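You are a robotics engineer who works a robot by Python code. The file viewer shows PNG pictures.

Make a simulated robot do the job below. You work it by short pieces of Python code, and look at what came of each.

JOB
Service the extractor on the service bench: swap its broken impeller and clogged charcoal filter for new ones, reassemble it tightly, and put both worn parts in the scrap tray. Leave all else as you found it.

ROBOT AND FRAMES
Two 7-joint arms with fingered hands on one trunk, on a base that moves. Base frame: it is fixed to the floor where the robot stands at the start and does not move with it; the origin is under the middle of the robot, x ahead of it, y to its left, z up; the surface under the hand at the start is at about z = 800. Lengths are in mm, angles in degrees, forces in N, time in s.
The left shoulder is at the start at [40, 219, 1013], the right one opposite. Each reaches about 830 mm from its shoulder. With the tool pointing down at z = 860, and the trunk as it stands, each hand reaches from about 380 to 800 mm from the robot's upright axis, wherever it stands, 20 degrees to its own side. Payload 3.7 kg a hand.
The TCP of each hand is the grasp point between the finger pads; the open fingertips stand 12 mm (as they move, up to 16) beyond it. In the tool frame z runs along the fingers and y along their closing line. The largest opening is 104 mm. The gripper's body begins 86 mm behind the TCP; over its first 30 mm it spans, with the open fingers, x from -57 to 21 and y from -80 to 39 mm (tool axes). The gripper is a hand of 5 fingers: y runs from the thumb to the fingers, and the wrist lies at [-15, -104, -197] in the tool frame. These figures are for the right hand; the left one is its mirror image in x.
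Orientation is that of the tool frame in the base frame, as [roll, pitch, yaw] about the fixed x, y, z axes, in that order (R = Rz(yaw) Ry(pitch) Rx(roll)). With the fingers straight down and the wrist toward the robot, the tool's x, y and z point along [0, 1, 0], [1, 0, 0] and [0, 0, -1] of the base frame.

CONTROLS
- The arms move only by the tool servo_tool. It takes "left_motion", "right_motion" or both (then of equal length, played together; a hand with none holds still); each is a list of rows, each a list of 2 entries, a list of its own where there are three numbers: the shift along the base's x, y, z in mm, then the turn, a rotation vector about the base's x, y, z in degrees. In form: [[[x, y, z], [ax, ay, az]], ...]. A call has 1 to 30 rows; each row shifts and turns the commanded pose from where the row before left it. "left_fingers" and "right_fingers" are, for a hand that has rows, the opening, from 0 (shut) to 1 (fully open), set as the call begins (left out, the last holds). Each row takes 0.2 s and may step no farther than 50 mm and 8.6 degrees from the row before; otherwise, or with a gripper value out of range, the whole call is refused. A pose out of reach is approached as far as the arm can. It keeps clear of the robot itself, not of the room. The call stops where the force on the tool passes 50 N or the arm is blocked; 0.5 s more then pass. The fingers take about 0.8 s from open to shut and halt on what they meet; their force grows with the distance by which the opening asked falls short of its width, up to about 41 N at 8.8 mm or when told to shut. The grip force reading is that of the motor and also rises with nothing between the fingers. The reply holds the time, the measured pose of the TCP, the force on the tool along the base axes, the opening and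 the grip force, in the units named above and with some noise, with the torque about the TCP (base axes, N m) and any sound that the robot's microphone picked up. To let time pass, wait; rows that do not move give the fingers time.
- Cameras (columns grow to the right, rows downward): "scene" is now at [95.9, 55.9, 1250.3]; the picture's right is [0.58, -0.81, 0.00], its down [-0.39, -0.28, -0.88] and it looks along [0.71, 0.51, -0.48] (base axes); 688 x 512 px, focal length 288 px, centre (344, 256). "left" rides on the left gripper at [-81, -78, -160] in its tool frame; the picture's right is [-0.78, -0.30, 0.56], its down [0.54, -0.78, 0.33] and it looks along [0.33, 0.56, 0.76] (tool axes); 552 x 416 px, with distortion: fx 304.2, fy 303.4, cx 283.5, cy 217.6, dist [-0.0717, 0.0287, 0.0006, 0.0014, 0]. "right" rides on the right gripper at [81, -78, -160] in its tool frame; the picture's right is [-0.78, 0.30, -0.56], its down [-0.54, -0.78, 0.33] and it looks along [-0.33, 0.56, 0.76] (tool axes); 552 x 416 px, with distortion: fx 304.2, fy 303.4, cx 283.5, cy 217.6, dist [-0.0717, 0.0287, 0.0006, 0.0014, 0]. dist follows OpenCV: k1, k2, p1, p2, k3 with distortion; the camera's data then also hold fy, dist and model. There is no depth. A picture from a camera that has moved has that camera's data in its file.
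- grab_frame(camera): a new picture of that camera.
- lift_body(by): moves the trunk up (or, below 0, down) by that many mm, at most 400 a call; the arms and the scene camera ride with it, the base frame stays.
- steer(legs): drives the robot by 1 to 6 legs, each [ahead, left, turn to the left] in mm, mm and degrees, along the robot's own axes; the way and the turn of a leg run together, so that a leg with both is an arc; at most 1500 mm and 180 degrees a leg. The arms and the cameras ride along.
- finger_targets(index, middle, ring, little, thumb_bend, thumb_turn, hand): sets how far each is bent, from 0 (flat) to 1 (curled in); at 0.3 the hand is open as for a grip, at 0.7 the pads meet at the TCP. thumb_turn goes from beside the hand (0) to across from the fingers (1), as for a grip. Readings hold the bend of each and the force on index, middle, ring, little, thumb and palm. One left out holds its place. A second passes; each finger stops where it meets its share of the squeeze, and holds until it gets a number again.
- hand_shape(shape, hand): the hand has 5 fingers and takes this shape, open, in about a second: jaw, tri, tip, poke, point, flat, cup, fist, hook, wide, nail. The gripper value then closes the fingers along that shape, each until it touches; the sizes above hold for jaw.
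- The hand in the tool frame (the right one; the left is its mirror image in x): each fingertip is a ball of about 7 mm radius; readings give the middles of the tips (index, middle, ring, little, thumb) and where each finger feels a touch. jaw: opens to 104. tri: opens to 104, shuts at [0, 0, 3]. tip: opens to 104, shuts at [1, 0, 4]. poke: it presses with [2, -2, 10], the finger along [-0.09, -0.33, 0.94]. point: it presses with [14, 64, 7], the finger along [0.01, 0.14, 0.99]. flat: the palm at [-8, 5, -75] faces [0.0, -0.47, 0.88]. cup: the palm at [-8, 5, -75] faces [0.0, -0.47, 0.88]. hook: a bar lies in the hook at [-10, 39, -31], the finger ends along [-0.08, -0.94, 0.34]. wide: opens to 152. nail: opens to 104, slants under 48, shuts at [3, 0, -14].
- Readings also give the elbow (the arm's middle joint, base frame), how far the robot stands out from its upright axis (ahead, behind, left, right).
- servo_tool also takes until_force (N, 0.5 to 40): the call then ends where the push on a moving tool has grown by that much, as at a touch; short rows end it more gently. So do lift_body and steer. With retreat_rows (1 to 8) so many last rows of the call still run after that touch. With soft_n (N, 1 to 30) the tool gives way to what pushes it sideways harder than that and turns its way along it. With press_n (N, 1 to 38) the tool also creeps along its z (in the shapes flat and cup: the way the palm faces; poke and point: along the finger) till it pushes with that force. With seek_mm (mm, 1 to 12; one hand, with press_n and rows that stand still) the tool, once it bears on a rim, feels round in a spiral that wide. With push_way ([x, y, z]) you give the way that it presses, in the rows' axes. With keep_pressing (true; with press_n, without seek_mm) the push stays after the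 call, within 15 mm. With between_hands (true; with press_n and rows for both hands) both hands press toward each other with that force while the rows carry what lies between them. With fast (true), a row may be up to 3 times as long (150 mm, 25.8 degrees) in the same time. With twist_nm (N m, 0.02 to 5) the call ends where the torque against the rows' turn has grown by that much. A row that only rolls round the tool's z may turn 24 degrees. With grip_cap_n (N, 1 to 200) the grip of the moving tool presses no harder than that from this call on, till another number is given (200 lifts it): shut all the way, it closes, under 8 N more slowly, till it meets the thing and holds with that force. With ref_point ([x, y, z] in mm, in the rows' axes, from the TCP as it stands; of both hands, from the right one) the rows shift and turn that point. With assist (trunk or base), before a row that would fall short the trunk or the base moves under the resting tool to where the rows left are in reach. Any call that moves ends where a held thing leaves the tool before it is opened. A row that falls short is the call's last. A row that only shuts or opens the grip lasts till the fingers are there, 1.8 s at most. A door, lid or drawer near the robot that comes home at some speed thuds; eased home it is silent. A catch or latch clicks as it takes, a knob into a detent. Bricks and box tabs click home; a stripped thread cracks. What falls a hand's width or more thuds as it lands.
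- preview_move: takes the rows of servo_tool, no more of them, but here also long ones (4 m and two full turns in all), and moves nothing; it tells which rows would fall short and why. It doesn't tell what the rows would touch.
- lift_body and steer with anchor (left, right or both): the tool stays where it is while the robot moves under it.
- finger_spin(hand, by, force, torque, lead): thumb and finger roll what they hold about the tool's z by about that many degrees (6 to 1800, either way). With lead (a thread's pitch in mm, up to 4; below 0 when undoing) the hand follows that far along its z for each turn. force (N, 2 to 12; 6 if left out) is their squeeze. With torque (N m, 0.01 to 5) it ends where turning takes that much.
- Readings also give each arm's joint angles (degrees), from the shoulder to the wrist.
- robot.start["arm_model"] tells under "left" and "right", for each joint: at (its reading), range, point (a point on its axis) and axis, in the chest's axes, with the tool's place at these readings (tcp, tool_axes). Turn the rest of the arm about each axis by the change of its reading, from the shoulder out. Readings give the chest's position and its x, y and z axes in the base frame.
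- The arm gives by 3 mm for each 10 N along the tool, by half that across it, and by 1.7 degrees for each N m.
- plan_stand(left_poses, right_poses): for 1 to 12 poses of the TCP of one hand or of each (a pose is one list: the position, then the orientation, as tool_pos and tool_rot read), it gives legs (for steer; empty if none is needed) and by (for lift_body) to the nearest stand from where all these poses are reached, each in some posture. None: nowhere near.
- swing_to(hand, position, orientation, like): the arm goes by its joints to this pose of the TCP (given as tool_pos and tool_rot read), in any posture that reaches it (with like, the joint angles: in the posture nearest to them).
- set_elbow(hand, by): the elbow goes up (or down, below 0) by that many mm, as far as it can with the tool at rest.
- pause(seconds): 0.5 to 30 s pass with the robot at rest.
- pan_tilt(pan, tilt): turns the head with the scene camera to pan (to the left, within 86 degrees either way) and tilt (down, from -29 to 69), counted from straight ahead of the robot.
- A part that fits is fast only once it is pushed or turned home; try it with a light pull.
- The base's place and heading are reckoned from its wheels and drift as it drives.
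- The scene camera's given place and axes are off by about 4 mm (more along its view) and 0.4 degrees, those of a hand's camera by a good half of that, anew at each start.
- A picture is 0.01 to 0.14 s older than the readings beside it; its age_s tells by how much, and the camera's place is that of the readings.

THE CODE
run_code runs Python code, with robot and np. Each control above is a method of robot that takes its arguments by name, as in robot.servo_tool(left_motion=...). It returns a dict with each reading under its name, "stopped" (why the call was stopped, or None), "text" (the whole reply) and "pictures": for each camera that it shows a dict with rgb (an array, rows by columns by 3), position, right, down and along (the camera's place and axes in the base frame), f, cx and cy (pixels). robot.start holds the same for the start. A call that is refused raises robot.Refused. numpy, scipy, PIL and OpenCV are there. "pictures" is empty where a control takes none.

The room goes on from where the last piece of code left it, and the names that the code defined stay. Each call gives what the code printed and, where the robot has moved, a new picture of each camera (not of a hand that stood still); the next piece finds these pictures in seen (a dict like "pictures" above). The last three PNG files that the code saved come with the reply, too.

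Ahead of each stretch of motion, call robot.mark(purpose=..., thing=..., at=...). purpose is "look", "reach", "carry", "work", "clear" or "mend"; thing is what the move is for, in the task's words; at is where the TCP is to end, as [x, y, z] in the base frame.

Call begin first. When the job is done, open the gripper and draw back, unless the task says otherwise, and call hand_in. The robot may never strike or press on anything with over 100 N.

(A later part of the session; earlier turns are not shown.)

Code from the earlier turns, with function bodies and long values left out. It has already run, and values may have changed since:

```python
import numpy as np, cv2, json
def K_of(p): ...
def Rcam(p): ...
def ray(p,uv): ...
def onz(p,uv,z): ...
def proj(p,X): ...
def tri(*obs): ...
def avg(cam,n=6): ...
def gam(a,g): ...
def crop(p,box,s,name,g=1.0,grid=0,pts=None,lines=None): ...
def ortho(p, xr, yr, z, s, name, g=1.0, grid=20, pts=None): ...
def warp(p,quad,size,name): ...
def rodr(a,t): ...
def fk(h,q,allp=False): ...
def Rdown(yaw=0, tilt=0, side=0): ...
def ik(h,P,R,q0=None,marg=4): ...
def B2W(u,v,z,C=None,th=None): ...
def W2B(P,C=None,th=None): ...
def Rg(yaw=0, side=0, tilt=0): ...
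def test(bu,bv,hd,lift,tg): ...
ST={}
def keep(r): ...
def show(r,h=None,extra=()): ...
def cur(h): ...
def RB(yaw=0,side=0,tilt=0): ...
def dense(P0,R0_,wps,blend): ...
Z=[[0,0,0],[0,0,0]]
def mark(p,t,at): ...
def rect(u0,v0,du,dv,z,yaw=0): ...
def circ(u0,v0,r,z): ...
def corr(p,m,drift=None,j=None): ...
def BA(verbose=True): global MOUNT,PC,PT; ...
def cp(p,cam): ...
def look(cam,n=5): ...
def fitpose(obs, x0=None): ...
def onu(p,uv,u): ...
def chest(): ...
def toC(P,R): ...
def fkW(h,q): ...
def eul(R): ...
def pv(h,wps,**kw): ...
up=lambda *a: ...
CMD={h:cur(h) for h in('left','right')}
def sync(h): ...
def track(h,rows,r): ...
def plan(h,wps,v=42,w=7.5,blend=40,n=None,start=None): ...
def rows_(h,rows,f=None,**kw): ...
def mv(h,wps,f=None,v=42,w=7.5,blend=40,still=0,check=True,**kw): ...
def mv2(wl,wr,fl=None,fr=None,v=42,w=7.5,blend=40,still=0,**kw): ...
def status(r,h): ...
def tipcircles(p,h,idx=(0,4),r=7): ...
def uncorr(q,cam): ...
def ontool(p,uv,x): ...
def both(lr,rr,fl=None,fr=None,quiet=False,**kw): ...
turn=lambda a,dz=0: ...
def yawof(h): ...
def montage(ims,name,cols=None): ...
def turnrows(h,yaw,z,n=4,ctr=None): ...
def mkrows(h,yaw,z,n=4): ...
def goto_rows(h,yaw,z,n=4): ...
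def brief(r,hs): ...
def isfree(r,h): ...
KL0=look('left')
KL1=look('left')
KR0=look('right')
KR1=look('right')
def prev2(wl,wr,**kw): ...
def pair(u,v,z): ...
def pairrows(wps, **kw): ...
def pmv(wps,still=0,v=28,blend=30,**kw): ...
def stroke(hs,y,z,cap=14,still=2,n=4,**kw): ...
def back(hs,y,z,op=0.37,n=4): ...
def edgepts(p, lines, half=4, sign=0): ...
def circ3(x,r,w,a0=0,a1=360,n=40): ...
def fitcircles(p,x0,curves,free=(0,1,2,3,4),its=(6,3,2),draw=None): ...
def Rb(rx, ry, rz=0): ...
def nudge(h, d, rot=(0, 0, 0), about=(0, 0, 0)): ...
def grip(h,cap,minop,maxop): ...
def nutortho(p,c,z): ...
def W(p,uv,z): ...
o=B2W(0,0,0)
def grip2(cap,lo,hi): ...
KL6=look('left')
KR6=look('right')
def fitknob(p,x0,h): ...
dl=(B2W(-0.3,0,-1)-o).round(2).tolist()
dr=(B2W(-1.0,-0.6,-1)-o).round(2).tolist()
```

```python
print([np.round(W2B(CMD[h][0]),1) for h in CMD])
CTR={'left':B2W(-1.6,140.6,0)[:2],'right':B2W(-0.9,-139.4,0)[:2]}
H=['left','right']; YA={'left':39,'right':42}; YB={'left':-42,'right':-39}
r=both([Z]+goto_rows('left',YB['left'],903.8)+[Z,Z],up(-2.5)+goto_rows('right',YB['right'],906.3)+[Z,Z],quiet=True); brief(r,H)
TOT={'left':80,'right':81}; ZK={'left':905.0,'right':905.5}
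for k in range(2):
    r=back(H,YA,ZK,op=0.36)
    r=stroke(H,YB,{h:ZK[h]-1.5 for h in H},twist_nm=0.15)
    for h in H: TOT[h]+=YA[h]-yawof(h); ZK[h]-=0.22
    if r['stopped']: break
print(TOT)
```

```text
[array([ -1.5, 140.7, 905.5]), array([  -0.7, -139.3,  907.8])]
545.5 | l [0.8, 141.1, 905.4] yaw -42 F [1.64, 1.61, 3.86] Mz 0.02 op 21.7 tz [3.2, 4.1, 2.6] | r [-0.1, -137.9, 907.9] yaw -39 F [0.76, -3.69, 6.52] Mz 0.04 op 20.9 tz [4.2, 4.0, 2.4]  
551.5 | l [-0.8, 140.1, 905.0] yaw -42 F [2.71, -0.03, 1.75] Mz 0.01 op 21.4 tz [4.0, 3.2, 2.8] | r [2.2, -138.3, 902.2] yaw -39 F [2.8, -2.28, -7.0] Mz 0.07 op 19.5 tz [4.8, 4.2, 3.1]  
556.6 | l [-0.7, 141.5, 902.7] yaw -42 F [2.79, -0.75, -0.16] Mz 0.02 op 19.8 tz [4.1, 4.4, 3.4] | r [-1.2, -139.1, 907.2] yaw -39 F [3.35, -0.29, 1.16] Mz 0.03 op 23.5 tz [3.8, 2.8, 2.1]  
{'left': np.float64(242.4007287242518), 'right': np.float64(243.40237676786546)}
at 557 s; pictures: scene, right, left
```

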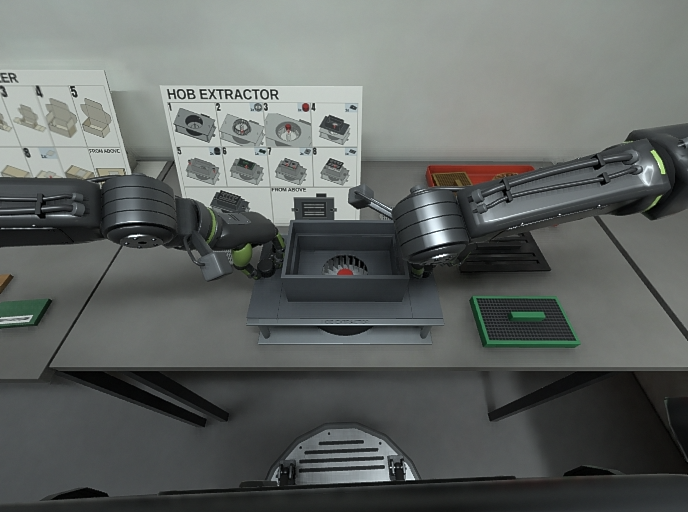

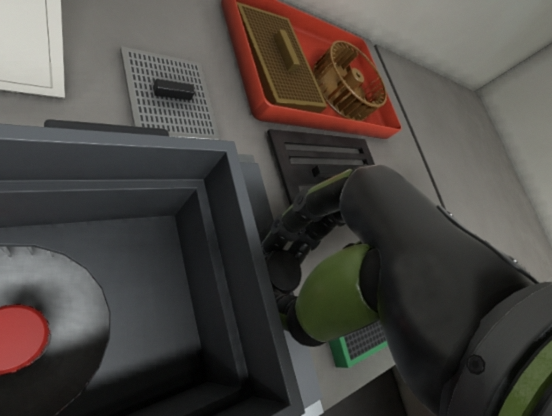

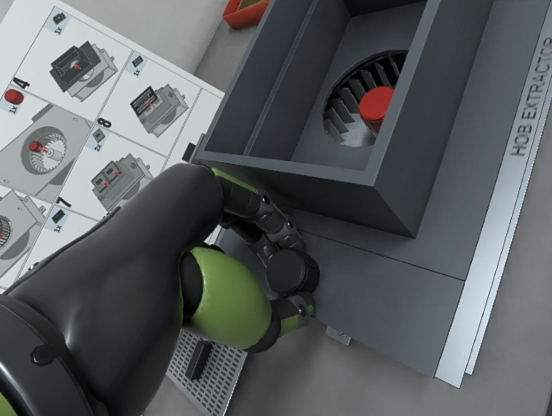

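```python
def relrows(a,d=(0,0,0),n=4): return [[((B2W(*d)-o)/n).round(3).tolist(),[0,0,round(a/n,3)]]]*n
def raw2(rr,f=None,**kw):
    a={h+'_motion':rr[h] for h in rr}
    if f is not None:
        for h in rr: a[h+'_fingers']=f
    r=robot.servo_tool(**a,**kw); keep(r); return r
def cycle(hs,shift=None,dz=0.6,sink=0.0,cap=14,tw=0.15):
    shift=shift or {}
    r=raw2({h:[Z]+relrows(YA[h]-YB[h] if abs(yawof(h)-YB[h])<2 else YA[h]-yawof(h),np.array(shift.get(h,(0,0,0)))+[0,0,dz]) for h in hs},0.36)
    assert not r['stopped'],r['stopped']
    r=raw2({h:[Z]+relrows(YB[h]-YA[h],(0,0,-dz-sink))+[Z,Z] for h in hs},0,grip_cap_n=cap,twist_nm=tw); brief(r,hs)
    for h in hs: TOT[h]+=YA[h]-yawof(h)
    return r
r=cycle(H,{'left':(0.5,0,0.3),'right':(0.7,0,-1.8)})
for k in range(5):
    if r['stopped'] or max(r[h+'_moment'][2] for h in H)>0.13: break
    r=cycle(H,sink=0.05)
print(TOT)
```

```text
561.7 | l [0.5, 142.1, 902.7] yaw -42 F [2.53, -1.56, 0.41] Mz 0.02 op 19.6 tz [3.7, 3.6, 4.1] | r [-1.6, -139.7, 904.7] yaw -39 F [3.68, -1.19, 0.85] Mz 0.05 op 19.4 tz [3.8, 3.5, 2.9]  
567.1 | l [0.7, 141.3, 902.2] yaw -42 F [3.71, -0.16, -0.01] Mz -0.01 op 20.2 tz [4.0, 4.3, 2.7] | r [-0.5, -139.0, 905.0] yaw -39 F [1.69, -1.57, 0.09] Mz 0.05 op 23.1 tz [3.5, 1.7, 1.9]  
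572.0 | l [0.1, 140.7, 902.7] yaw -42 F [1.88, -2.15, 1.06] Mz 0.03 op 21.2 tz [3.6, 3.0, 2.6] | r [-0.3, -139.2, 904.5] yaw -39 F [3.3, -1.02, 0.23] Mz 0.03 op 20.2 tz [3.8, 4.3, 3.3]  
576.9 | l [-0.1, 141.8, 901.1] yaw -42 F [2.79, -0.98, -0.11] Mz 0.03 op 22.5 tz [4.1, 2.9, 2.4] | r [-0.2, -139.6, 903.3] yaw -39 F [2.32, -0.77, 0.3] Mz 0.05 op 21.2 tz [3.3, 4.0, 2.3]  
581.6 | l [-0.3, 142.8, 899.5] yaw -42 F [2.67, -1.75, 0.46] Mz 0.01 op 21.4 tz [4.0, 4.2, 2.6] | r [0.8, -137.0, 902.4] yaw -39 F [5.51, 1.63, -0.12] Mz 0.04 op 20.3 tz [3.6, 4.7, 3.3]  
587.3 | l [0.7, 142.4, 901.6] yaw -42 F [1.74, -1.27, 1.26] Mz 0.02 op 20.9 tz [4.5, 3.9, 2.7] | r [-0.1, -138.9, 903.6] yaw -39 F [4.38, -1.05, 0.12] Mz 0.03 op 19.9 tz [4.0, 3.5, 1.9]  
{'left': np.float64(728.7030101987029), 'right': np.float64(729.8046554640785)}
at 587 s; pictures: scene, right
```

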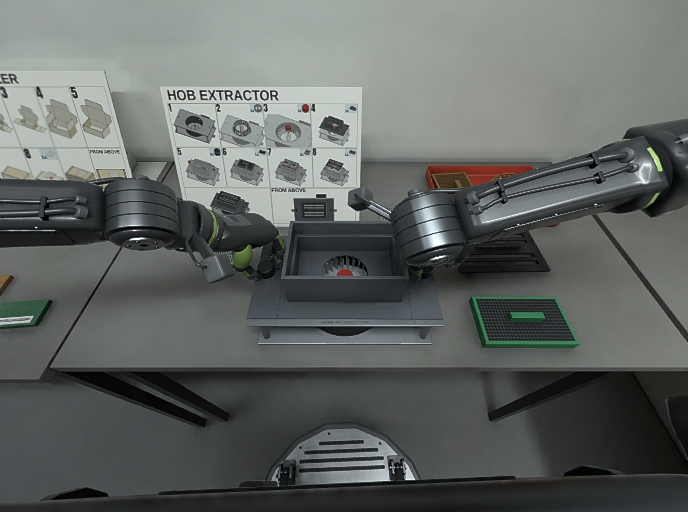

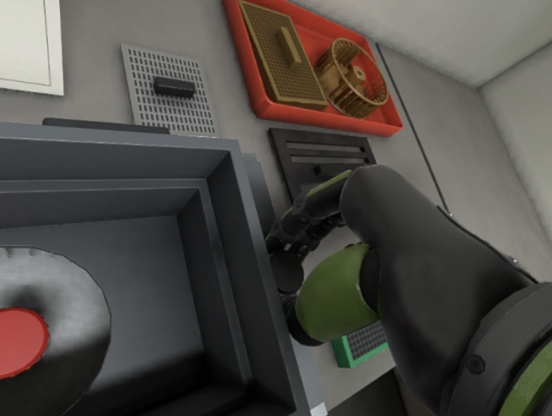

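```python
import inspect
mark('work','two knobs',B2W(0,-140,903))
for i in range(4):
    sh={'left':(0.5,0,0),'right':(0.5,0,0)} if i==0 else None
    r=cycle(H,shift=sh)
    print(TOT)
    if r['stopped'] or max(abs(r[h+'_moment'][2]) for h in H)>0.13: break
```

```text
592.8 | l [0.9, 142.2, 900.6] yaw -42 F [0.99, -1.93, 1.66] Mz 0.02 op 21.1 tz [5.9, 4.4, 2.9] | r [0.1, -138.6, 901.6] yaw -39 F [3.01, -0.83, 0.13] Mz 0.02 op 19.5 tz [4.6, 4.1, 2.3]  
{'left': np.float64(809.7531109803768), 'right': np.float64(810.9556656817988)}
597.5 | l [0.1, 140.8, 901.4] yaw -42 F [-0.47, -3.94, 2.26] Mz 0.01 op 19.1 tz [4.4, 4.8, 3.7] | r [0.9, -139.0, 901.9] yaw -39 F [3.82, 0.02, -0.01] Mz 0.02 op 20.1 tz [3.9, 4.4, 3.4]  
{'left': np.float64(890.8038054566878), 'right': np.float64(892.2077932188159)}
602.5 | l [0.2, 141.3, 902.1] yaw -42 F [2.97, -3.05, 0.82] Mz 0.03 op 20.4 tz [4.5, 4.1, 2.8] | r [-0.6, -137.7, 903.5] yaw -39 F [2.52, -0.27, -0.26] Mz 0.04 op 21.1 tz [3.7, 3.8, 2.9]  
{'left': np.float64(972.1548247455763), 'right': np.float64(973.358866431994)}
607.5 | l [0.3, 141.1, 900.6] yaw -42 F [1.9, -1.55, 0.75] Mz 0.02 op 19.4 tz [4.2, 4.3, 3.4] | r [0.3, -138.0, 902.4] yaw -39 F [2.62, -2.23, 0.25] Mz 0.05 op 19.2 tz [3.9, 4.8, 3.0]  
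{'left': np.float64(1053.205395996675), 'right': np.float64(1054.4089231211851)}
at 608 s; pictures: scene
```

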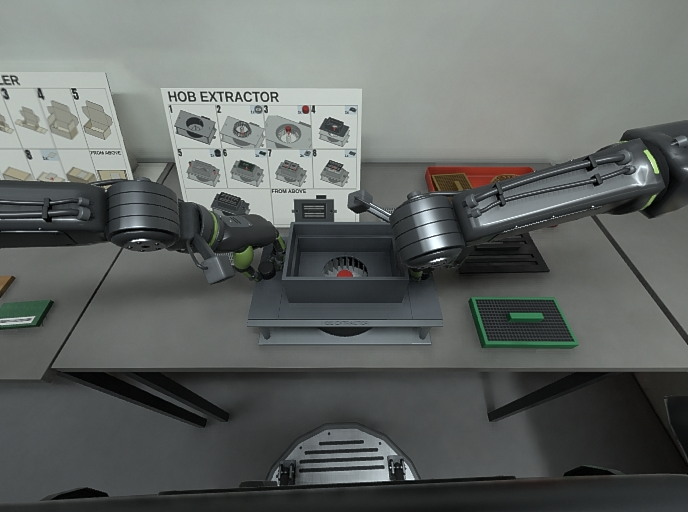

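```python
for i in range(4):
    sh={'left':(0.3,-0.5,0),'right':(0.5,0,0)} if i==0 else None
    r=cycle(H,shift=sh)
    print(TOT)
    if r['stopped'] or max(abs(r[h+'_moment'][2]) for h in H)>0.13: break
```

```text
612.3 | l [0.3, 140.7, 902.3] yaw -42 F [1.81, -2.74, 1.64] Mz 0.05 op 18.7 tz [5.8, 3.1, 3.1] | r [0.8, -137.9, 902.9] yaw -39 F [3.28, -0.48, 0.53] Mz 0.05 op 19.7 tz [4.4, 4.2, 3.6]  
{'left': np.float64(1134.357523533692), 'right': np.float64(1135.7592892562789)}
617.2 | l [1.0, 140.7, 900.9] yaw -42 F [1.01, -2.99, 1.39] Mz 0.06 op 18.6 tz [4.7, 3.4, 3.1] | r [-0.4, -138.4, 902.2] yaw -39 F [2.24, -0.55, 0.15] Mz 0.06 op 19.1 tz [3.9, 4.1, 2.5]  
{'left': np.float64(1215.2080947847908), 'right': np.float64(1216.9098605073775)}
622.2 | l [1.4, 139.2, 901.2] yaw -42 F [2.21, -1.36, 0.62] Mz 0.01 op 20.4 tz [4.3, 4.7, 2.3] | r [-0.7, -139.0, 903.3] yaw -39 F [2.1, -1.41, 0.14] Mz 0.05 op 20.6 tz [4.7, 3.8, 3.0]  
{'left': np.float64(1296.2608726996277), 'right': np.float64(1298.059866806113)}
627.0 | l [0.6, 139.2, 902.2] yaw -42 F [0.45, -2.26, 1.64] Mz 0.01 op 18.7 tz [5.7, 3.5, 2.2] | r [1.3, -138.2, 900.5] yaw -39 F [3.16, 0.58, -0.12] Mz 0.05 op 20.7 tz [4.4, 3.7, 3.0]  
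{'left': np.float64(1377.3102726955376), 'right': np.float64(1379.0108770238332)}
at 627 s; pictures: scene
```

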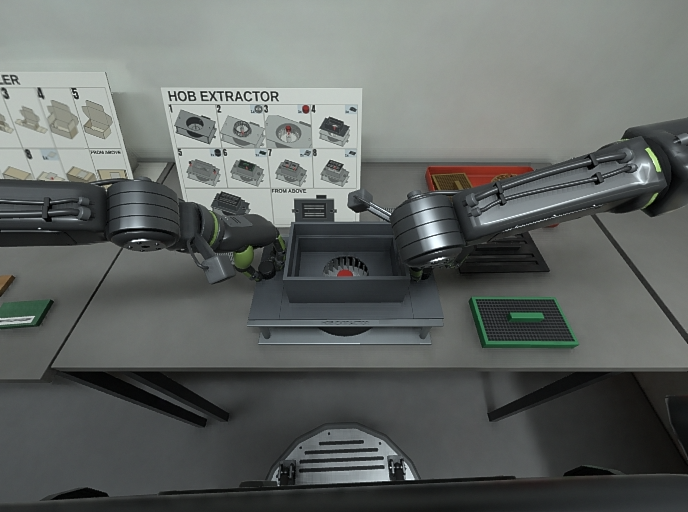

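```python
for i in range(3):
    r=cycle(H)
    print(TOT)
    if r['stopped'] or max(abs(r[h+'_moment'][2]) for h in H)>0.13: break
```

```text
631.7 | l [0.5, 140.7, 901.2] yaw -42 F [0.45, -2.85, 0.16] Mz 0.02 op 21.2 tz [4.5, 3.6, 2.8] | r [0.4, -139.8, 902.5] yaw -39 F [2.37, -1.84, 0.89] Mz 0.04 op 19.4 tz [4.0, 3.6, 3.2]  
{'left': np.float64(1458.5609671718487), 'right': np.float64(1460.2618872415535)}
636.7 | l [0.2, 140.5, 901.4] yaw -42 F [-0.33, -3.78, 2.39] Mz 0.03 op 18.5 tz [4.2, 9.6, 2.0] | r [1.1, -138.4, 902.3] yaw -39 F [2.74, -0.5, 1.37] Mz -0.04 op 20.2 tz [2.9, 7.8, 1.4] stopped in row 7 (right hand): the torque grew by the amount asked; the commanded pose is now the measured one 
{'left': np.float64(1539.5111246450017), 'right': np.float64(1540.913149455835)}
at 637 s; pictures: scene
```

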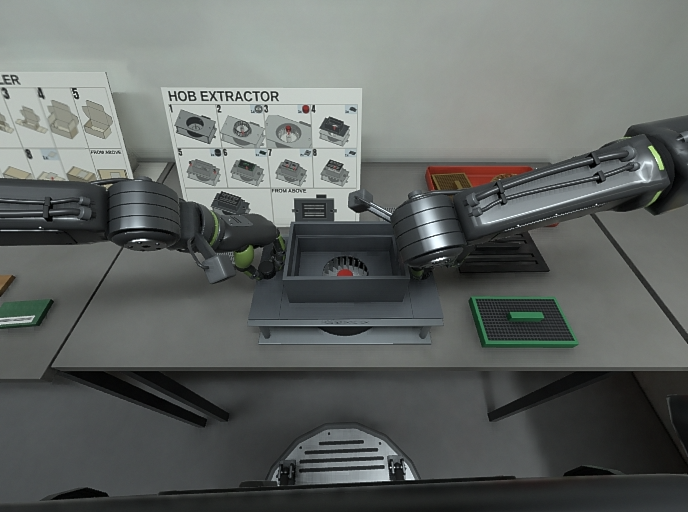

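```python
print(ST['left_moment'],ST['right_moment'])
r=raw2({h:[Z]+relrows(45,(0,0,0.3),n=3) for h in H},0.36); brief(r,H)
r=raw2({h:[Z,Z,Z] for h in H},0,grip_cap_n=22); brief(r,H)
y0={h:yawof(h) for h in H}
r=raw2({h:[turn(-2)]*4+[Z,Z,Z] for h in H},0,grip_cap_n=22,twist_nm=0.2); brief(r,H)
print({h:round(y0[h]-yawof(h),1) for h in H}); print(r['text'])
```

```text
[-0.03, -0.04, 0.03] [-0.07, -0.02, -0.04]
638.6 | l [-0.8, 139.6, 902.8] yaw 3 F [0.1, -0.3, 0.4] Mz 0.02 op 38.4 tz [] | r [0.1, -139.2, 903.7] yaw 7 F [-0.5, 0.2, 0.0] Mz -0.01 op 38.7 tz []  
640.7 | l [0.3, 140.0, 903.0] yaw 3 F [0.77, -0.22, -0.07] Mz -0.01 op 18.5 tz [4.4, 4.4, 2.4] | r [-0.1, -138.7, 903.4] yaw 6 F [-0.04, 0.27, 0.02] Mz 0.04 op 22.4 tz [3.4, 3.9, 1.4]  
642.7 | l [0.5, 140.2, 902.9] yaw -5 F [0.5, -0.47, -0.07] Mz 0.02 op 18.4 tz [4.5, 3.0, 3.2] | r [0.0, -138.9, 903.5] yaw -1 F [0.18, 0.66, -0.01] Mz 0.08 op 19.7 tz [2.9, 4.6, 2.4]  
{'left': np.float64(7.6), 'right': np.float64(7.5)}
t: 642.7
left_tool_pos: [480.5, 539.8, 902.9]
left_tool_rot: [179.6, -0.3, 89.5]
left_contact_force: [0.1, -0.9, -0.2]
left_mean force: [0.5, -0.47, -0.07]
left_moment: [-0.01, -0.01, 0.02]
left_opening: 18.4
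left_finger_force: 21.6
left_shape: tri
left_bend: [0.63, 0.64, 1.0, 1.0, 0.6, 1.0]
left_finger forces: [9.9, 10.3, 0.1, 0.1, 20.1, 0.1]
left_fingertips: [[-9.0, 16.2, 4.1], [9.5, 15.4, 3.9], [25.1, -4.2, -65.4], [37.3, -4.8, -71.7], [-1.8, -19.5, 3.0]]
left_touch: [[-5.5, 12.8, 4.5], [8.3, 10.8, 3.0], -, -, [-1.6, -15.2, 3.2]]
left_joint angles: [110.9, 43.7, -117.8, 135.1, 51.8, -69.2, 94.9]
left_elbow: [310.2, 825.0, 1200.5]
right_tool_pos: [500.2, 261.4, 903.5]
right_tool_rot: [179.4, -0.3, 92.9]
right_contact_force: [-1.0, 3.0, -0.1]
right_mean force: [0.18, 0.66, -0.01]
right_moment: [0.01, 0.02, 0.08]
right_opening: 19.7
right_finger_force: 22.1
right_shape: tri
right_bend: [0.65, 0.63, 1.0, 1.0, 0.62, 1.0]
right_finger forces: [10.0, 9.9, 0.1, 0.1, 18.1, 0.1]
right_fingertips: [[9.1, 15.3, 3.3], [-8.6, 16.3, 4.2], [-24.9, -5.3, -64.6], [-35.7, -6.5, -70.0], [-1.1, -20.1, 2.1]]
right_touch: [[6.4, 11.3, 2.9], [-7.1, 11.6, 4.6], -, -, [0.3, -15.6, 2.4]]
right_joint angles: [108.2, 48.3, -114.8, 138.4, 51.1, -77.4, 100.9]
right_elbow: [389.5, -42.7, 1181.9]
left joints allow a turn about the tool's z of: [50.0, -90.0]
right joints allow a turn about the tool's z of: [80.0, -250.0]
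trunk travel left (down, up): [-358.0, 113.0]
robot x, y, heading: [89.0, 371.7, 6.0]
stands out: [462.0, 370.0, 499.0, 516.0]
chest position: [90.8, 372.5, 1120.1]
chest axes: [[0.9942, 0.1077, -0.0017], [-0.1077, 0.9942, 0.0], [0.0017, 0.0002, 1.0]]
head pan, tilt: [-2.0, 51.9]
at 643 s; pictures: scene, right, left
```

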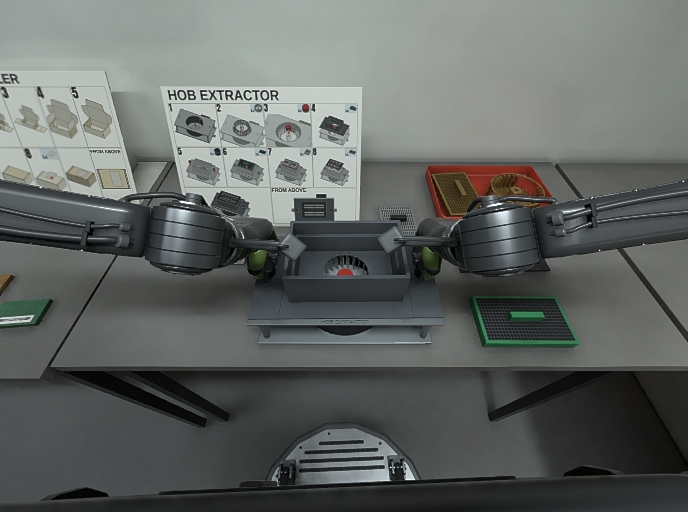

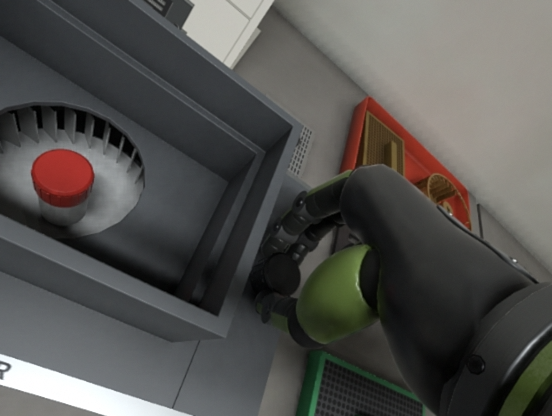

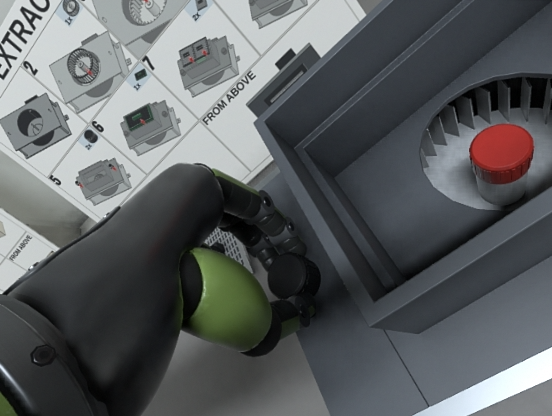

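```python
for h in H: TOT[h]+=y0[h]-yawof(h)
y0={h:yawof(h) for h in H}
r=raw2({h:[turn(round((YB[h]-y0[h])/7,2))]*7+[Z,Z] for h in H},0,grip_cap_n=22,twist_nm=0.18); brief(r,H)
for h in H: TOT[h]+=y0[h]-yawof(h)
print(TOT)
```

```text
645.4 | l [0.8, 139.8, 902.8] yaw -42 F [2.1, -2.12, -0.12] Mz 0.05 op 18.4 tz [5.0, 4.6, 1.6] | r [1.6, -137.5, 903.7] yaw -39 F [3.39, 3.54, 0.1] Mz 0.23 op 19.3 tz [4.2, 3.5, 1.9]  
{'left': np.float64(1584.810288036529), 'right': np.float64(1586.1162214522526)}
at 645 s; pictures: scene, right, left
```

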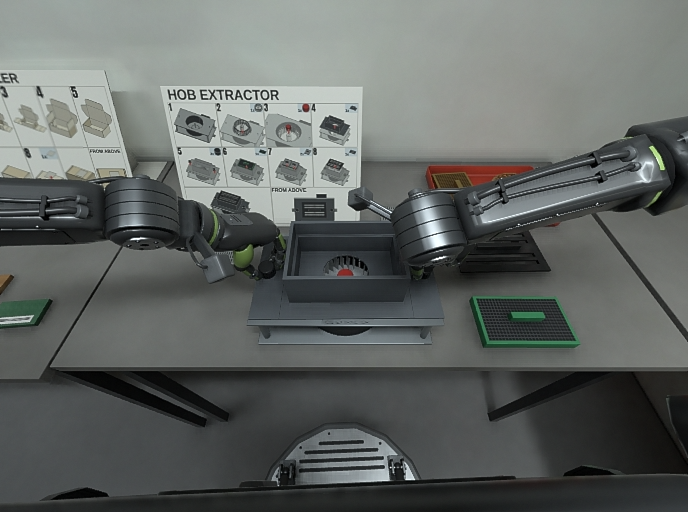

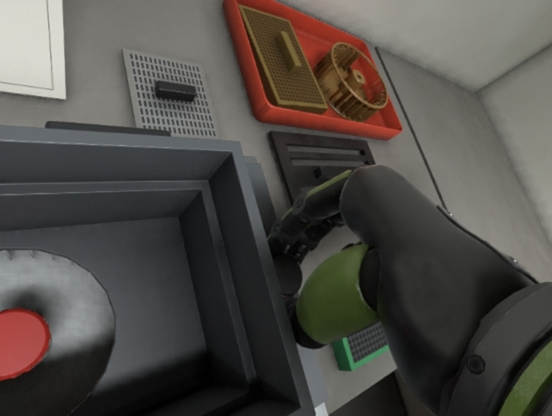

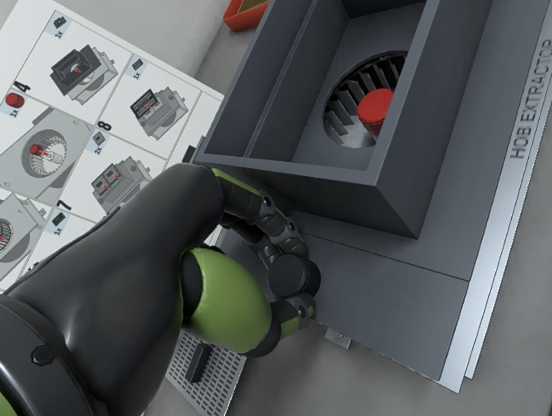

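```python
r=raw2({'left':[Z]+relrows(81,(0,0,0.0)),'right':[Z]+relrows(45,(0,0,0.0))},0.36); brief(r,H)
y0={h:yawof(h) for h in H}
r=raw2({'left':[Z,Z]+[turn(-9)]*9+[Z,Z],'right':[Z,Z]+[turn(-2.5)]*9+[Z,Z]},0,grip_cap_n=24,twist_nm=0.3); brief(r,H)
for h in H: TOT[h]+=y0[h]-yawof(h)
print(TOT, {h:round(y0[h]-yawof(h),1) for h in H})
```

```text
648.1 | l [-0.8, 139.5, 901.9] yaw 39 F [-0.1, 0.3, 0.0] Mz 0.01 op 38.1 tz [] | r [1.1, -141.6, 902.7] yaw 6 F [1.0, -0.8, -0.5] Mz -0.02 op 38.6 tz []  
652.2 | l [-1.1, 139.0, 901.5] yaw -17 F [-0.1, -4.5, 0.6] Mz 0.21 op 19.3 tz [4.7, 4.3, 1.5] | r [0.3, -139.9, 902.7] yaw -9 F [1.1, 0.8, -0.5] Mz 0.25 op 17.1 tz [4.3, 3.1, 2.9] stopped in row 9 (left hand): the torque grew by the amount asked; the commanded pose is now the measured one 
{'left': np.float64(1640.7093722965042), 'right': np.float64(1601.0154170244246)} {'left': np.float64(55.9), 'right': np.float64(14.9)}
at 652 s; pictures: scene, right, left
```

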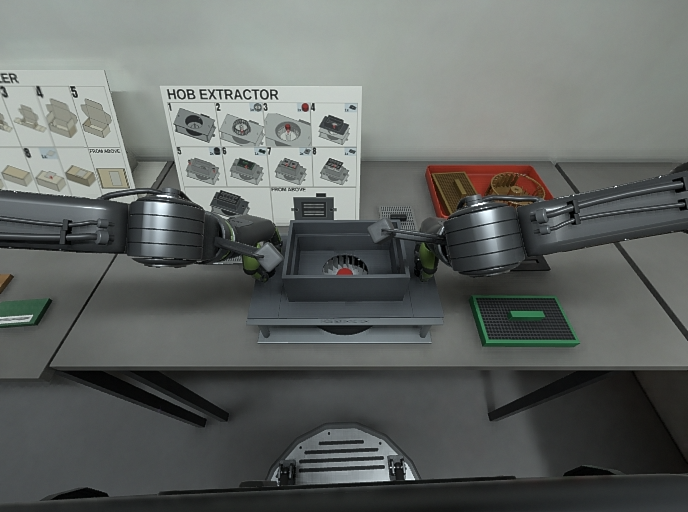

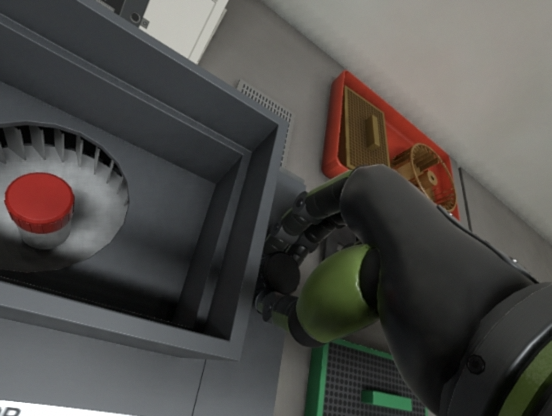

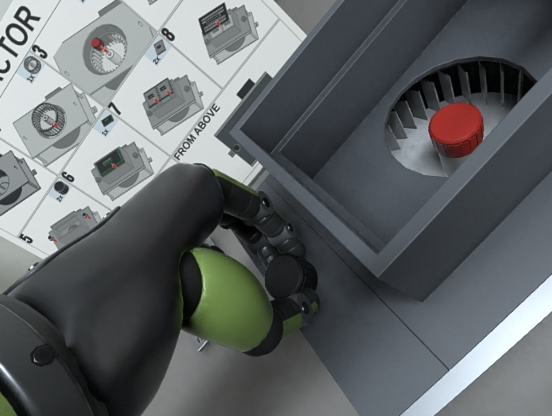

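```python
y0={h:yawof(h) for h in H}
r=raw2({h:[Z]+[turn(-1.5)]*4+[Z,Z] for h in H},0,grip_cap_n=26,twist_nm=0.14); brief(r,H)
print({h:round(y0[h]-yawof(h),1) for h in H}); print([l for l in r['text'].split('\n') if 'sound' in l or 'heard' in l or 'finger' in l])
```

```text
655.8 | l [-1.3, 136.3, 901.4] yaw -23 F [-3.13, -3.35, 0.02] Mz 0.42 op 19.4 tz [3.1, 3.8, 2.3] | r [-1.1, -141.9, 902.8] yaw -15 F [1.73, -2.75, 0.55] Mz 0.3 op 17.1 tz [3.6, 4.6, 3.4]  
{'left': np.float64(5.5), 'right': np.float64(6.2)}
['left_finger_force: 26.1', 'left_finger forces: [8.1, 17.0, 0.1, 0.1, 28.1, 0.0]', 'left_fingertips: [[-7.1, 13.6, 3.8], [9.2, 17.0, 3.9], [25.1, -4.4, -66.2], [36.7, -4.4, -70.0], [-2.6, -18.4, 2.3]]', 'right_finger_force: 26.0', 'right_finger forces: [17.3, 13.5, 0.0, 0.0, 27.7, 0.0]', 'right_fingertips: [[7.0, 16.2, 4.3], [-7.4, 15.5, 3.6], [-25.5, -5.2, -65.4], [-36.8, -5.2, -69.9], [0.2, -20.5, 2.3]]']
at 656 s; pictures: scene, right, left
```

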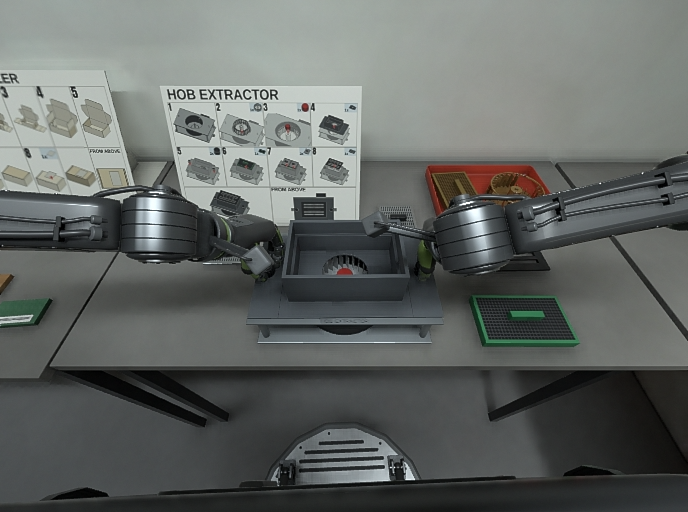

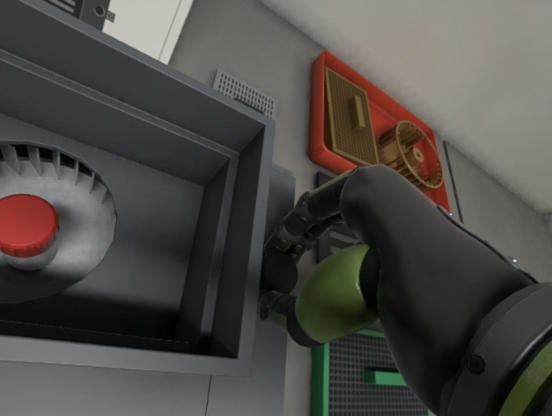

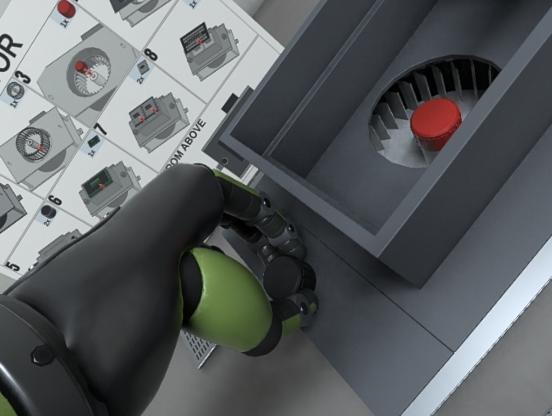

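```python
y0={h:yawof(h) for h in H}
r=raw2({'right':[Z]+[turn(-1.5)]*3+[Z,Z]},0,grip_cap_n=34,twist_nm=0.11); brief(r,H)
print({h:round(y0[h]-yawof(h),1) for h in H}); print([l for l in r['text'].split('\n') if 'sound' in l or 'heard' in l or 'right_finger' in l])
```

```text
657.9 | l [-1.4, 136.1, 901.4] yaw -23 F [-1.49, -2.55, -0.21] Mz 0.39 op 19.2 tz [3.8, 3.7, 1.7] | r [-1.0, -144.3, 901.8] yaw -20 F [-3.38, -8.95, 1.98] Mz 0.0 op 15.5 tz [4.2, 3.7, 2.5]  
{'left': np.float64(0.0), 'right': np.float64(4.8)}
['right_finger_force: 34.3', 'right_finger forces: [19.6, 9.4, 0.0, 0.0, 31.7, 0.0]', 'right_fingertips: [[6.2, 18.3, 4.2], [-11.9, 11.2, 3.0], [-25.5, -5.2, -65.4], [-36.8, -5.2, -69.9], [2.3, -17.7, 1.8]]']
at 658 s; pictures: scene, right
```

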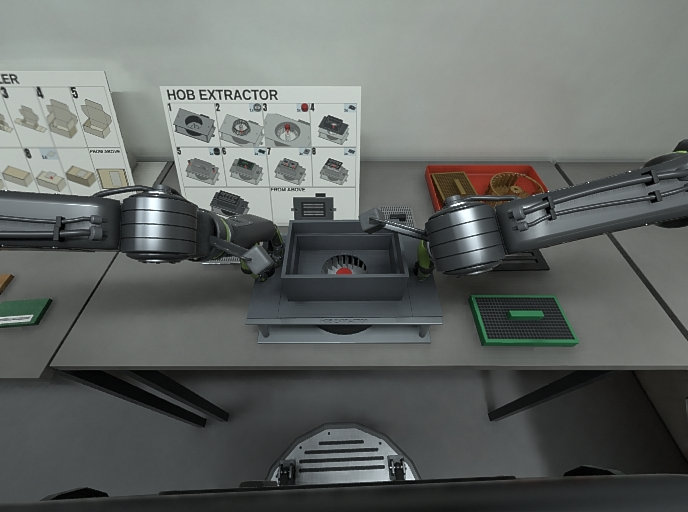

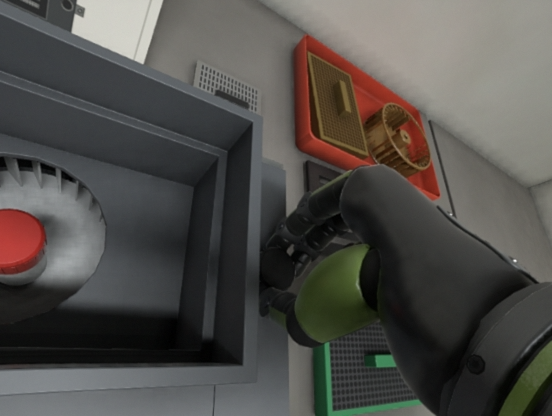

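```python
print(r['text']); print(list(r.keys()))
p=look('right'); a=crop(p,(230,200,350,340),6,None,g=0.55)
q=look('left'); b=crop(q,(230,200,350,340),6,None,g=0.55)
montage([a,b],'a.png',2)
```

```text
t: 657.9
left_tool_pos: [478.9, 535.6, 901.4]
left_tool_rot: [179.7, 0.1, 71.3]
left_contact_force: [-2.5, -1.9, -0.2]
left_mean force: [-1.49, -2.55, -0.21]
left_moment: [-0.02, -0.03, 0.39]
left_opening: 19.2
left_finger_force: 25.7
left_shape: tri
left_bend: [0.65, 0.63, 1.0, 1.0, 0.6, 1.0]
left_finger forces: [8.4, 17.0, 0.0, 0.0, 27.5, 0.0]
left_fingertips: [[-7.1, 13.6, 3.8], [9.2, 17.0, 3.9], [25.1, -4.4, -66.2], [36.7, -4.4, -70.0], [-1.4, -17.9, 2.4]]
left_touch: [[-5.9, 9.9, 3.8], [6.4, 12.9, 3.7], -, -, [-0.2, -13.6, 1.7]]
left_joint angles: [110.1, 50.8, -117.5, 133.4, 54.4, -55.2, 71.5]
left_elbow: [283.1, 847.8, 1184.3]
right_tool_pos: [499.6, 256.0, 901.8]
right_tool_rot: [179.1, 0.0, 73.9]
right_contact_force: [-3.9, -9.0, 2.7]
right_mean force: [-3.38, -8.95, 1.98]
right_moment: [-0.06, -0.04, 0.0]
right_opening: 15.5
right_finger_force: 34.3
right_shape: tri
right_bend: [0.61, 0.69, 1.0, 1.0, 0.6, 1.0]
right_finger forces: [19.6, 9.4, 0.0, 0.0, 31.7, 0.0]
right_fingertips: [[6.2, 18.3, 4.2], [-11.9, 11.2, 3.0], [-25.5, -5.2, -65.4], [-36.8, -5.2, -69.9], [2.3, -17.7, 1.8]]
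right_touch: [[5.3, 14.9, 4.2], [-8.4, 7.3, 3.7], -, -, [2.6, -14.4, 2.5]]
right_joint angles: [105.1, 41.0, -110.7, 136.2, 56.6, -92.5, 119.3]
right_elbow: [416.8, -8.1, 1178.6]
right joints allow a turn about the tool's z of: [60.0, -270.0]
trunk travel left (down, up): [-357.0, 114.0]
robot x, y, heading: [88.9, 371.7, 6.0]
stands out: [463.0, 371.0, 524.0, 486.0]
chest position: [88.9, 369.6, 1118.7]
chest axes: [[0.9942, 0.1074, -0.0003], [-0.1074, 0.9942, 0.0018], [0.0005, -0.0018, 1.0]]
head pan, tilt: [-2.0, 51.9]
['stopped', 'text', 't', 'left_tool_pos', 'left_tool_rot', 'left_contact_force', 'left_mean force', 'left_moment', 'left_opening', 'left_finger_force', 'left_shape', 'left_bend', 'left_finger forces', 'left_fingertips', 'left_touch', 'left_joint angles', 'left_elbow', 'right_tool_pos', 'right_tool_rot', 'right_contact_force', 'right_mean force', 'right_moment', 'right_opening', 'right_finger_force', 'right_shape', 'right_bend', 'right_finger forces', 'right_fingertips', 'right_touch', 'right_joint angles', 'right_elbow', "right joints allow a turn about the tool's z of", 'trunk travel left (down, up)', 'robot x, y, heading', 'stands out', 'chest position', 'chest axes', 'head pan, tilt', 'pictures']
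at 658 s; pictures: a.png
```

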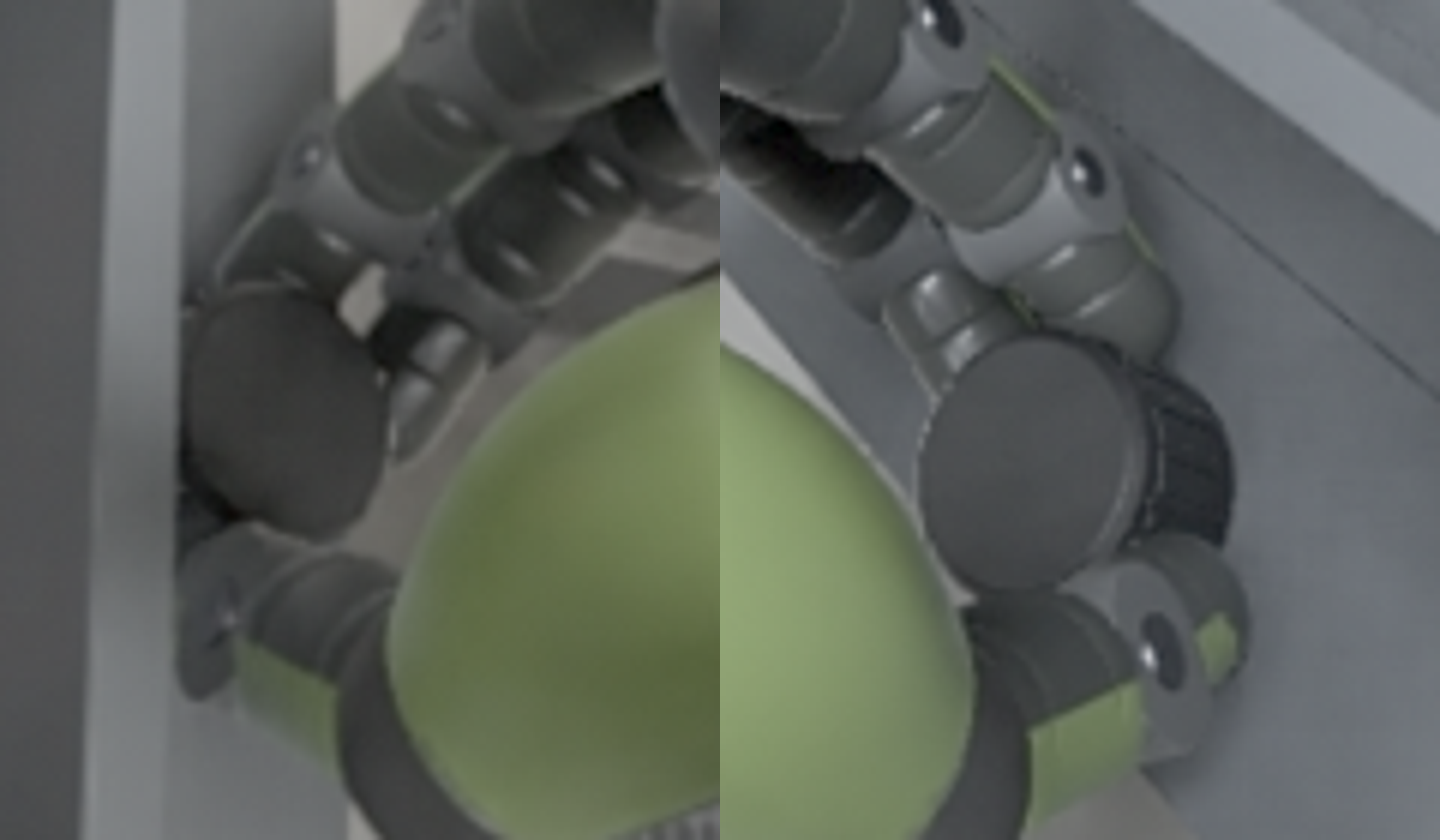

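```python
mark('mend','two knobs',B2W(0.2,-138.8,902.5))
r=raw2({h:[Z,Z] for h in H},0.36); brief(r,H)
sync('left'); sync('right')
r=mv('right',[(B2W(0.2,-138.6,902.5),RB(8))],f=0.36,check=False,still=1); brief(r,H)
r=raw2({'right':[Z,Z,Z]},0,grip_cap_n=26); brief(r,['right'])
y0=yawof('right')
for i in range(1):
    r=raw2({'right':[turn(-2)]*7+[Z,Z]},0,grip_cap_n=26,twist_nm=0.34); brief(r,['right']); print(y0-yawof('right'),r['right_fingertips'])
```

```text
660.1 | l [-0.2, 140.0, 903.2] yaw -23 F [-0.38, -0.69, -0.4] Mz 0.01 op 39.6 tz [] | r [-1.4, -142.1, 903.0] yaw -20 F [-1.52, -3.9, 0.39] Mz 0.04 op 37.0 tz []  
t 661.8 right uvz [1.4, -136.5, 903.1] rot [0.1, 0.0, 8.2] F [0.3, 0.4, -0.7] Fm None M [-0.03, 0.0, 0.03] open 37.0 grip 0.0 ff [0.1, 0.0, 0.0, 0.0, 0.0, 0.0] touch None STOP: None
661.8 | l [-0.1, 139.7, 903.4] yaw -23 F [0.2, 0.0, 0.8] Mz 0.01 op 36.1 tz [] | r [1.4, -136.5, 903.1] yaw 8 F [0.3, 0.4, -0.7] Mz 0.03 op 37.0 tz []  
663.5 | r [1.5, -135.0, 905.9] yaw 8 F [0.16, 1.19, 3.25] Mz -0.04 op 7.1 tz [4.9, 9.9, 3.3]  
666.2 | r [0.4, -130.5, 905.6] yaw -5 F [-4.15, 14.06, 2.84] Mz 0.21 op 0.1 tz [3.7, 12.6, 2.6]  
13.30303063024487 [[5.8, -10.7, -1.1], [-5.8, 15.7, 7.3], [-25.8, -3.6, -66.1], [-36.1, -4.7, -70.9], [-0.2, -11.4, 1.5]]
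at 666 s; pictures: scene, right, left
```

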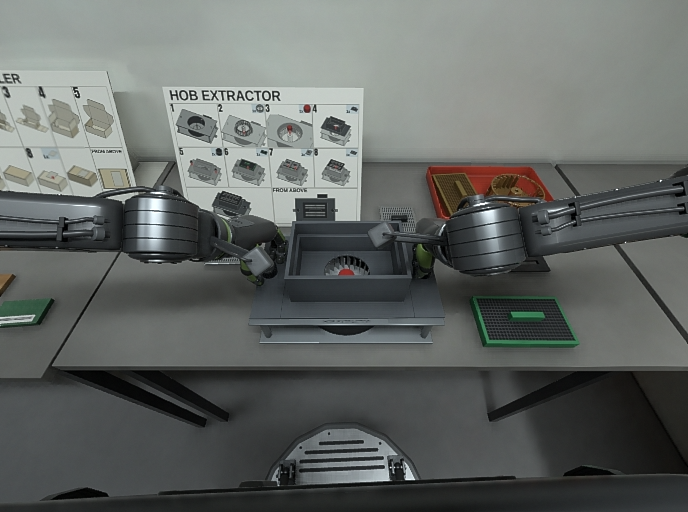

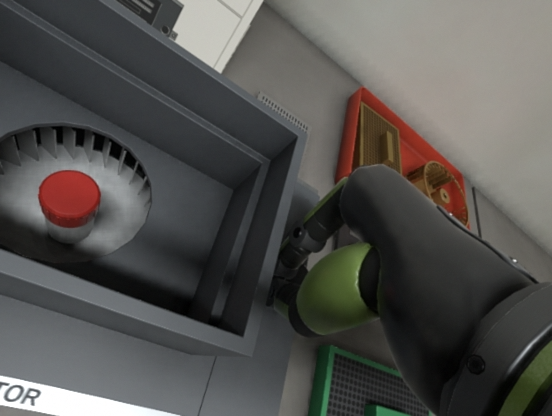

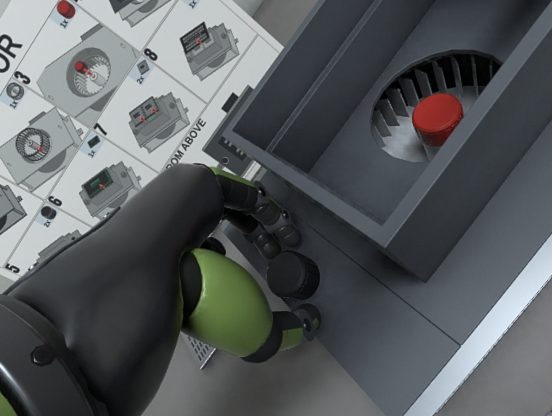

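```python
r=raw2({'right':[Z,Z,Z,Z]},0.38); brief(r,H); print(r['right_fingertips'], r['chest position'])
p=look('right'); a=crop(p,(220,200,340,340),6,None,g=0.55,lines=[circ(0,-140,14,905)])
q=look('left'); b=crop(q,(230,200,350,340),6,None,g=0.55,lines=[circ(0,140,14,905)])
montage([a,b],'a.png',2)
```

```text
669.2 | l [-0.1, 139.4, 901.4] yaw -23 F [0.01, -0.05, 0.26] Mz 0.0 op 38.3 tz [11.7] | r [-1.2, -128.7, 905.1] yaw -4 F [-0.56, 0.57, 0.43] Mz 0.0 op 41.3 tz []  
[[7.7, 27.2, 2.8], [-7.6, 27.3, 3.6], [-25.1, -6.9, -56.1], [-36.9, -7.9, -61.6], [0.2, -28.0, 3.3]] [91.3, 372.4, 1120.8]
at 669 s; pictures: scene, right, a.png
```

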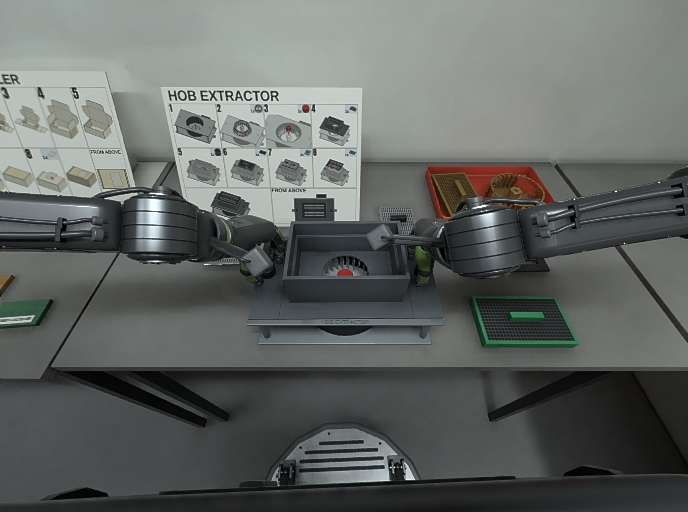

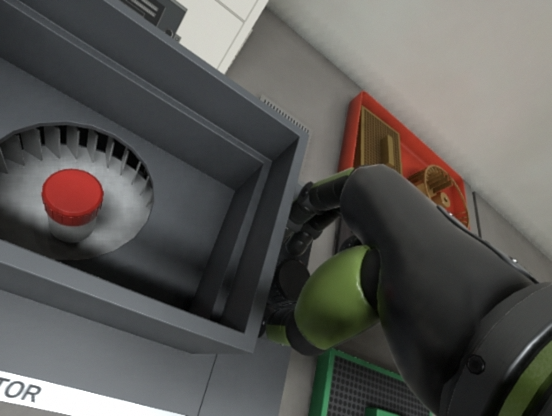

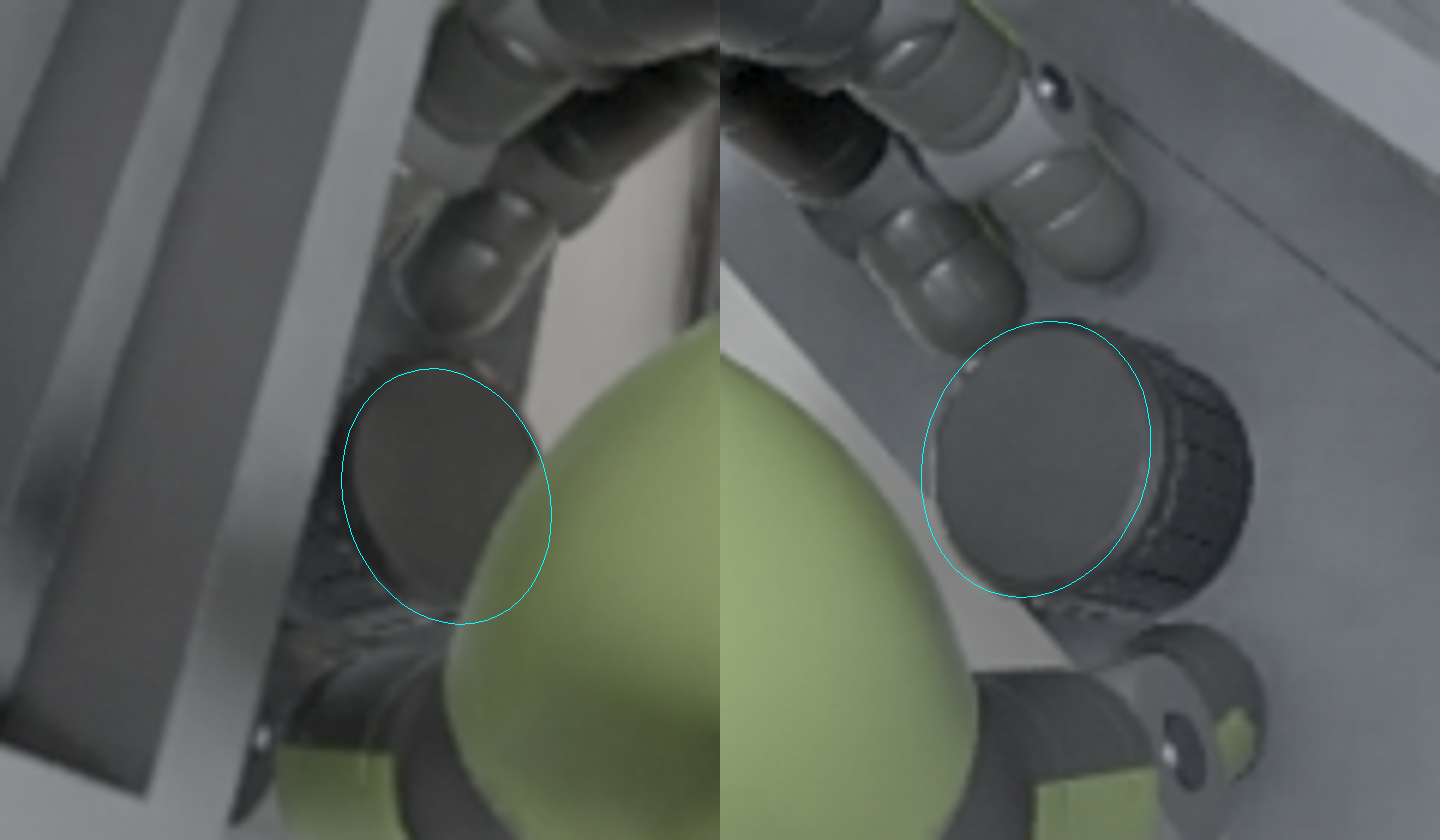

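```python
sync('right')
r=mv('right',[(B2W(0.3,-139.3,902.5),RB(8))],f=0.37,check=False,still=2); brief(r,H)
P=W2B(cur('right')[0]); print(P)
if abs(P[1]+139.3)<1.8 and abs(P[0]-0.3)<2:
    r=raw2({'right':[Z,Z,Z]},0,grip_cap_n=22); brief(r,['right']); print(r['right_fingertips'],r['right_finger forces'])
```

```text
t 670.6 right uvz [3.0, -145.3, 901.4] rot [-0.4, 0.9, 6.2] F [-0.5, 0.4, 3.7] Fm [-0.01, -0.41, 2.66] M [0.05, -0.09, 0.0] open 39.5 grip 0.1 ff [4.0, 0.1, 0.0, 0.0, 0.0, 0.1] touch [[12.3, 27.3, 12.0], None, None, None, None] STOP: None
670.6 | l [-0.1, 139.3, 901.4] yaw -23 F [0.31, 0.16, 0.27] Mz 0.04 op 38.3 tz [] | r [3.0, -145.3, 901.4] yaw 6 F [-0.01, -0.41, 2.66] Mz 0.0 op 39.5 tz [12.0]  
[   2.98 -145.25  901.4 ]
at 671 s; pictures: scene, right
```

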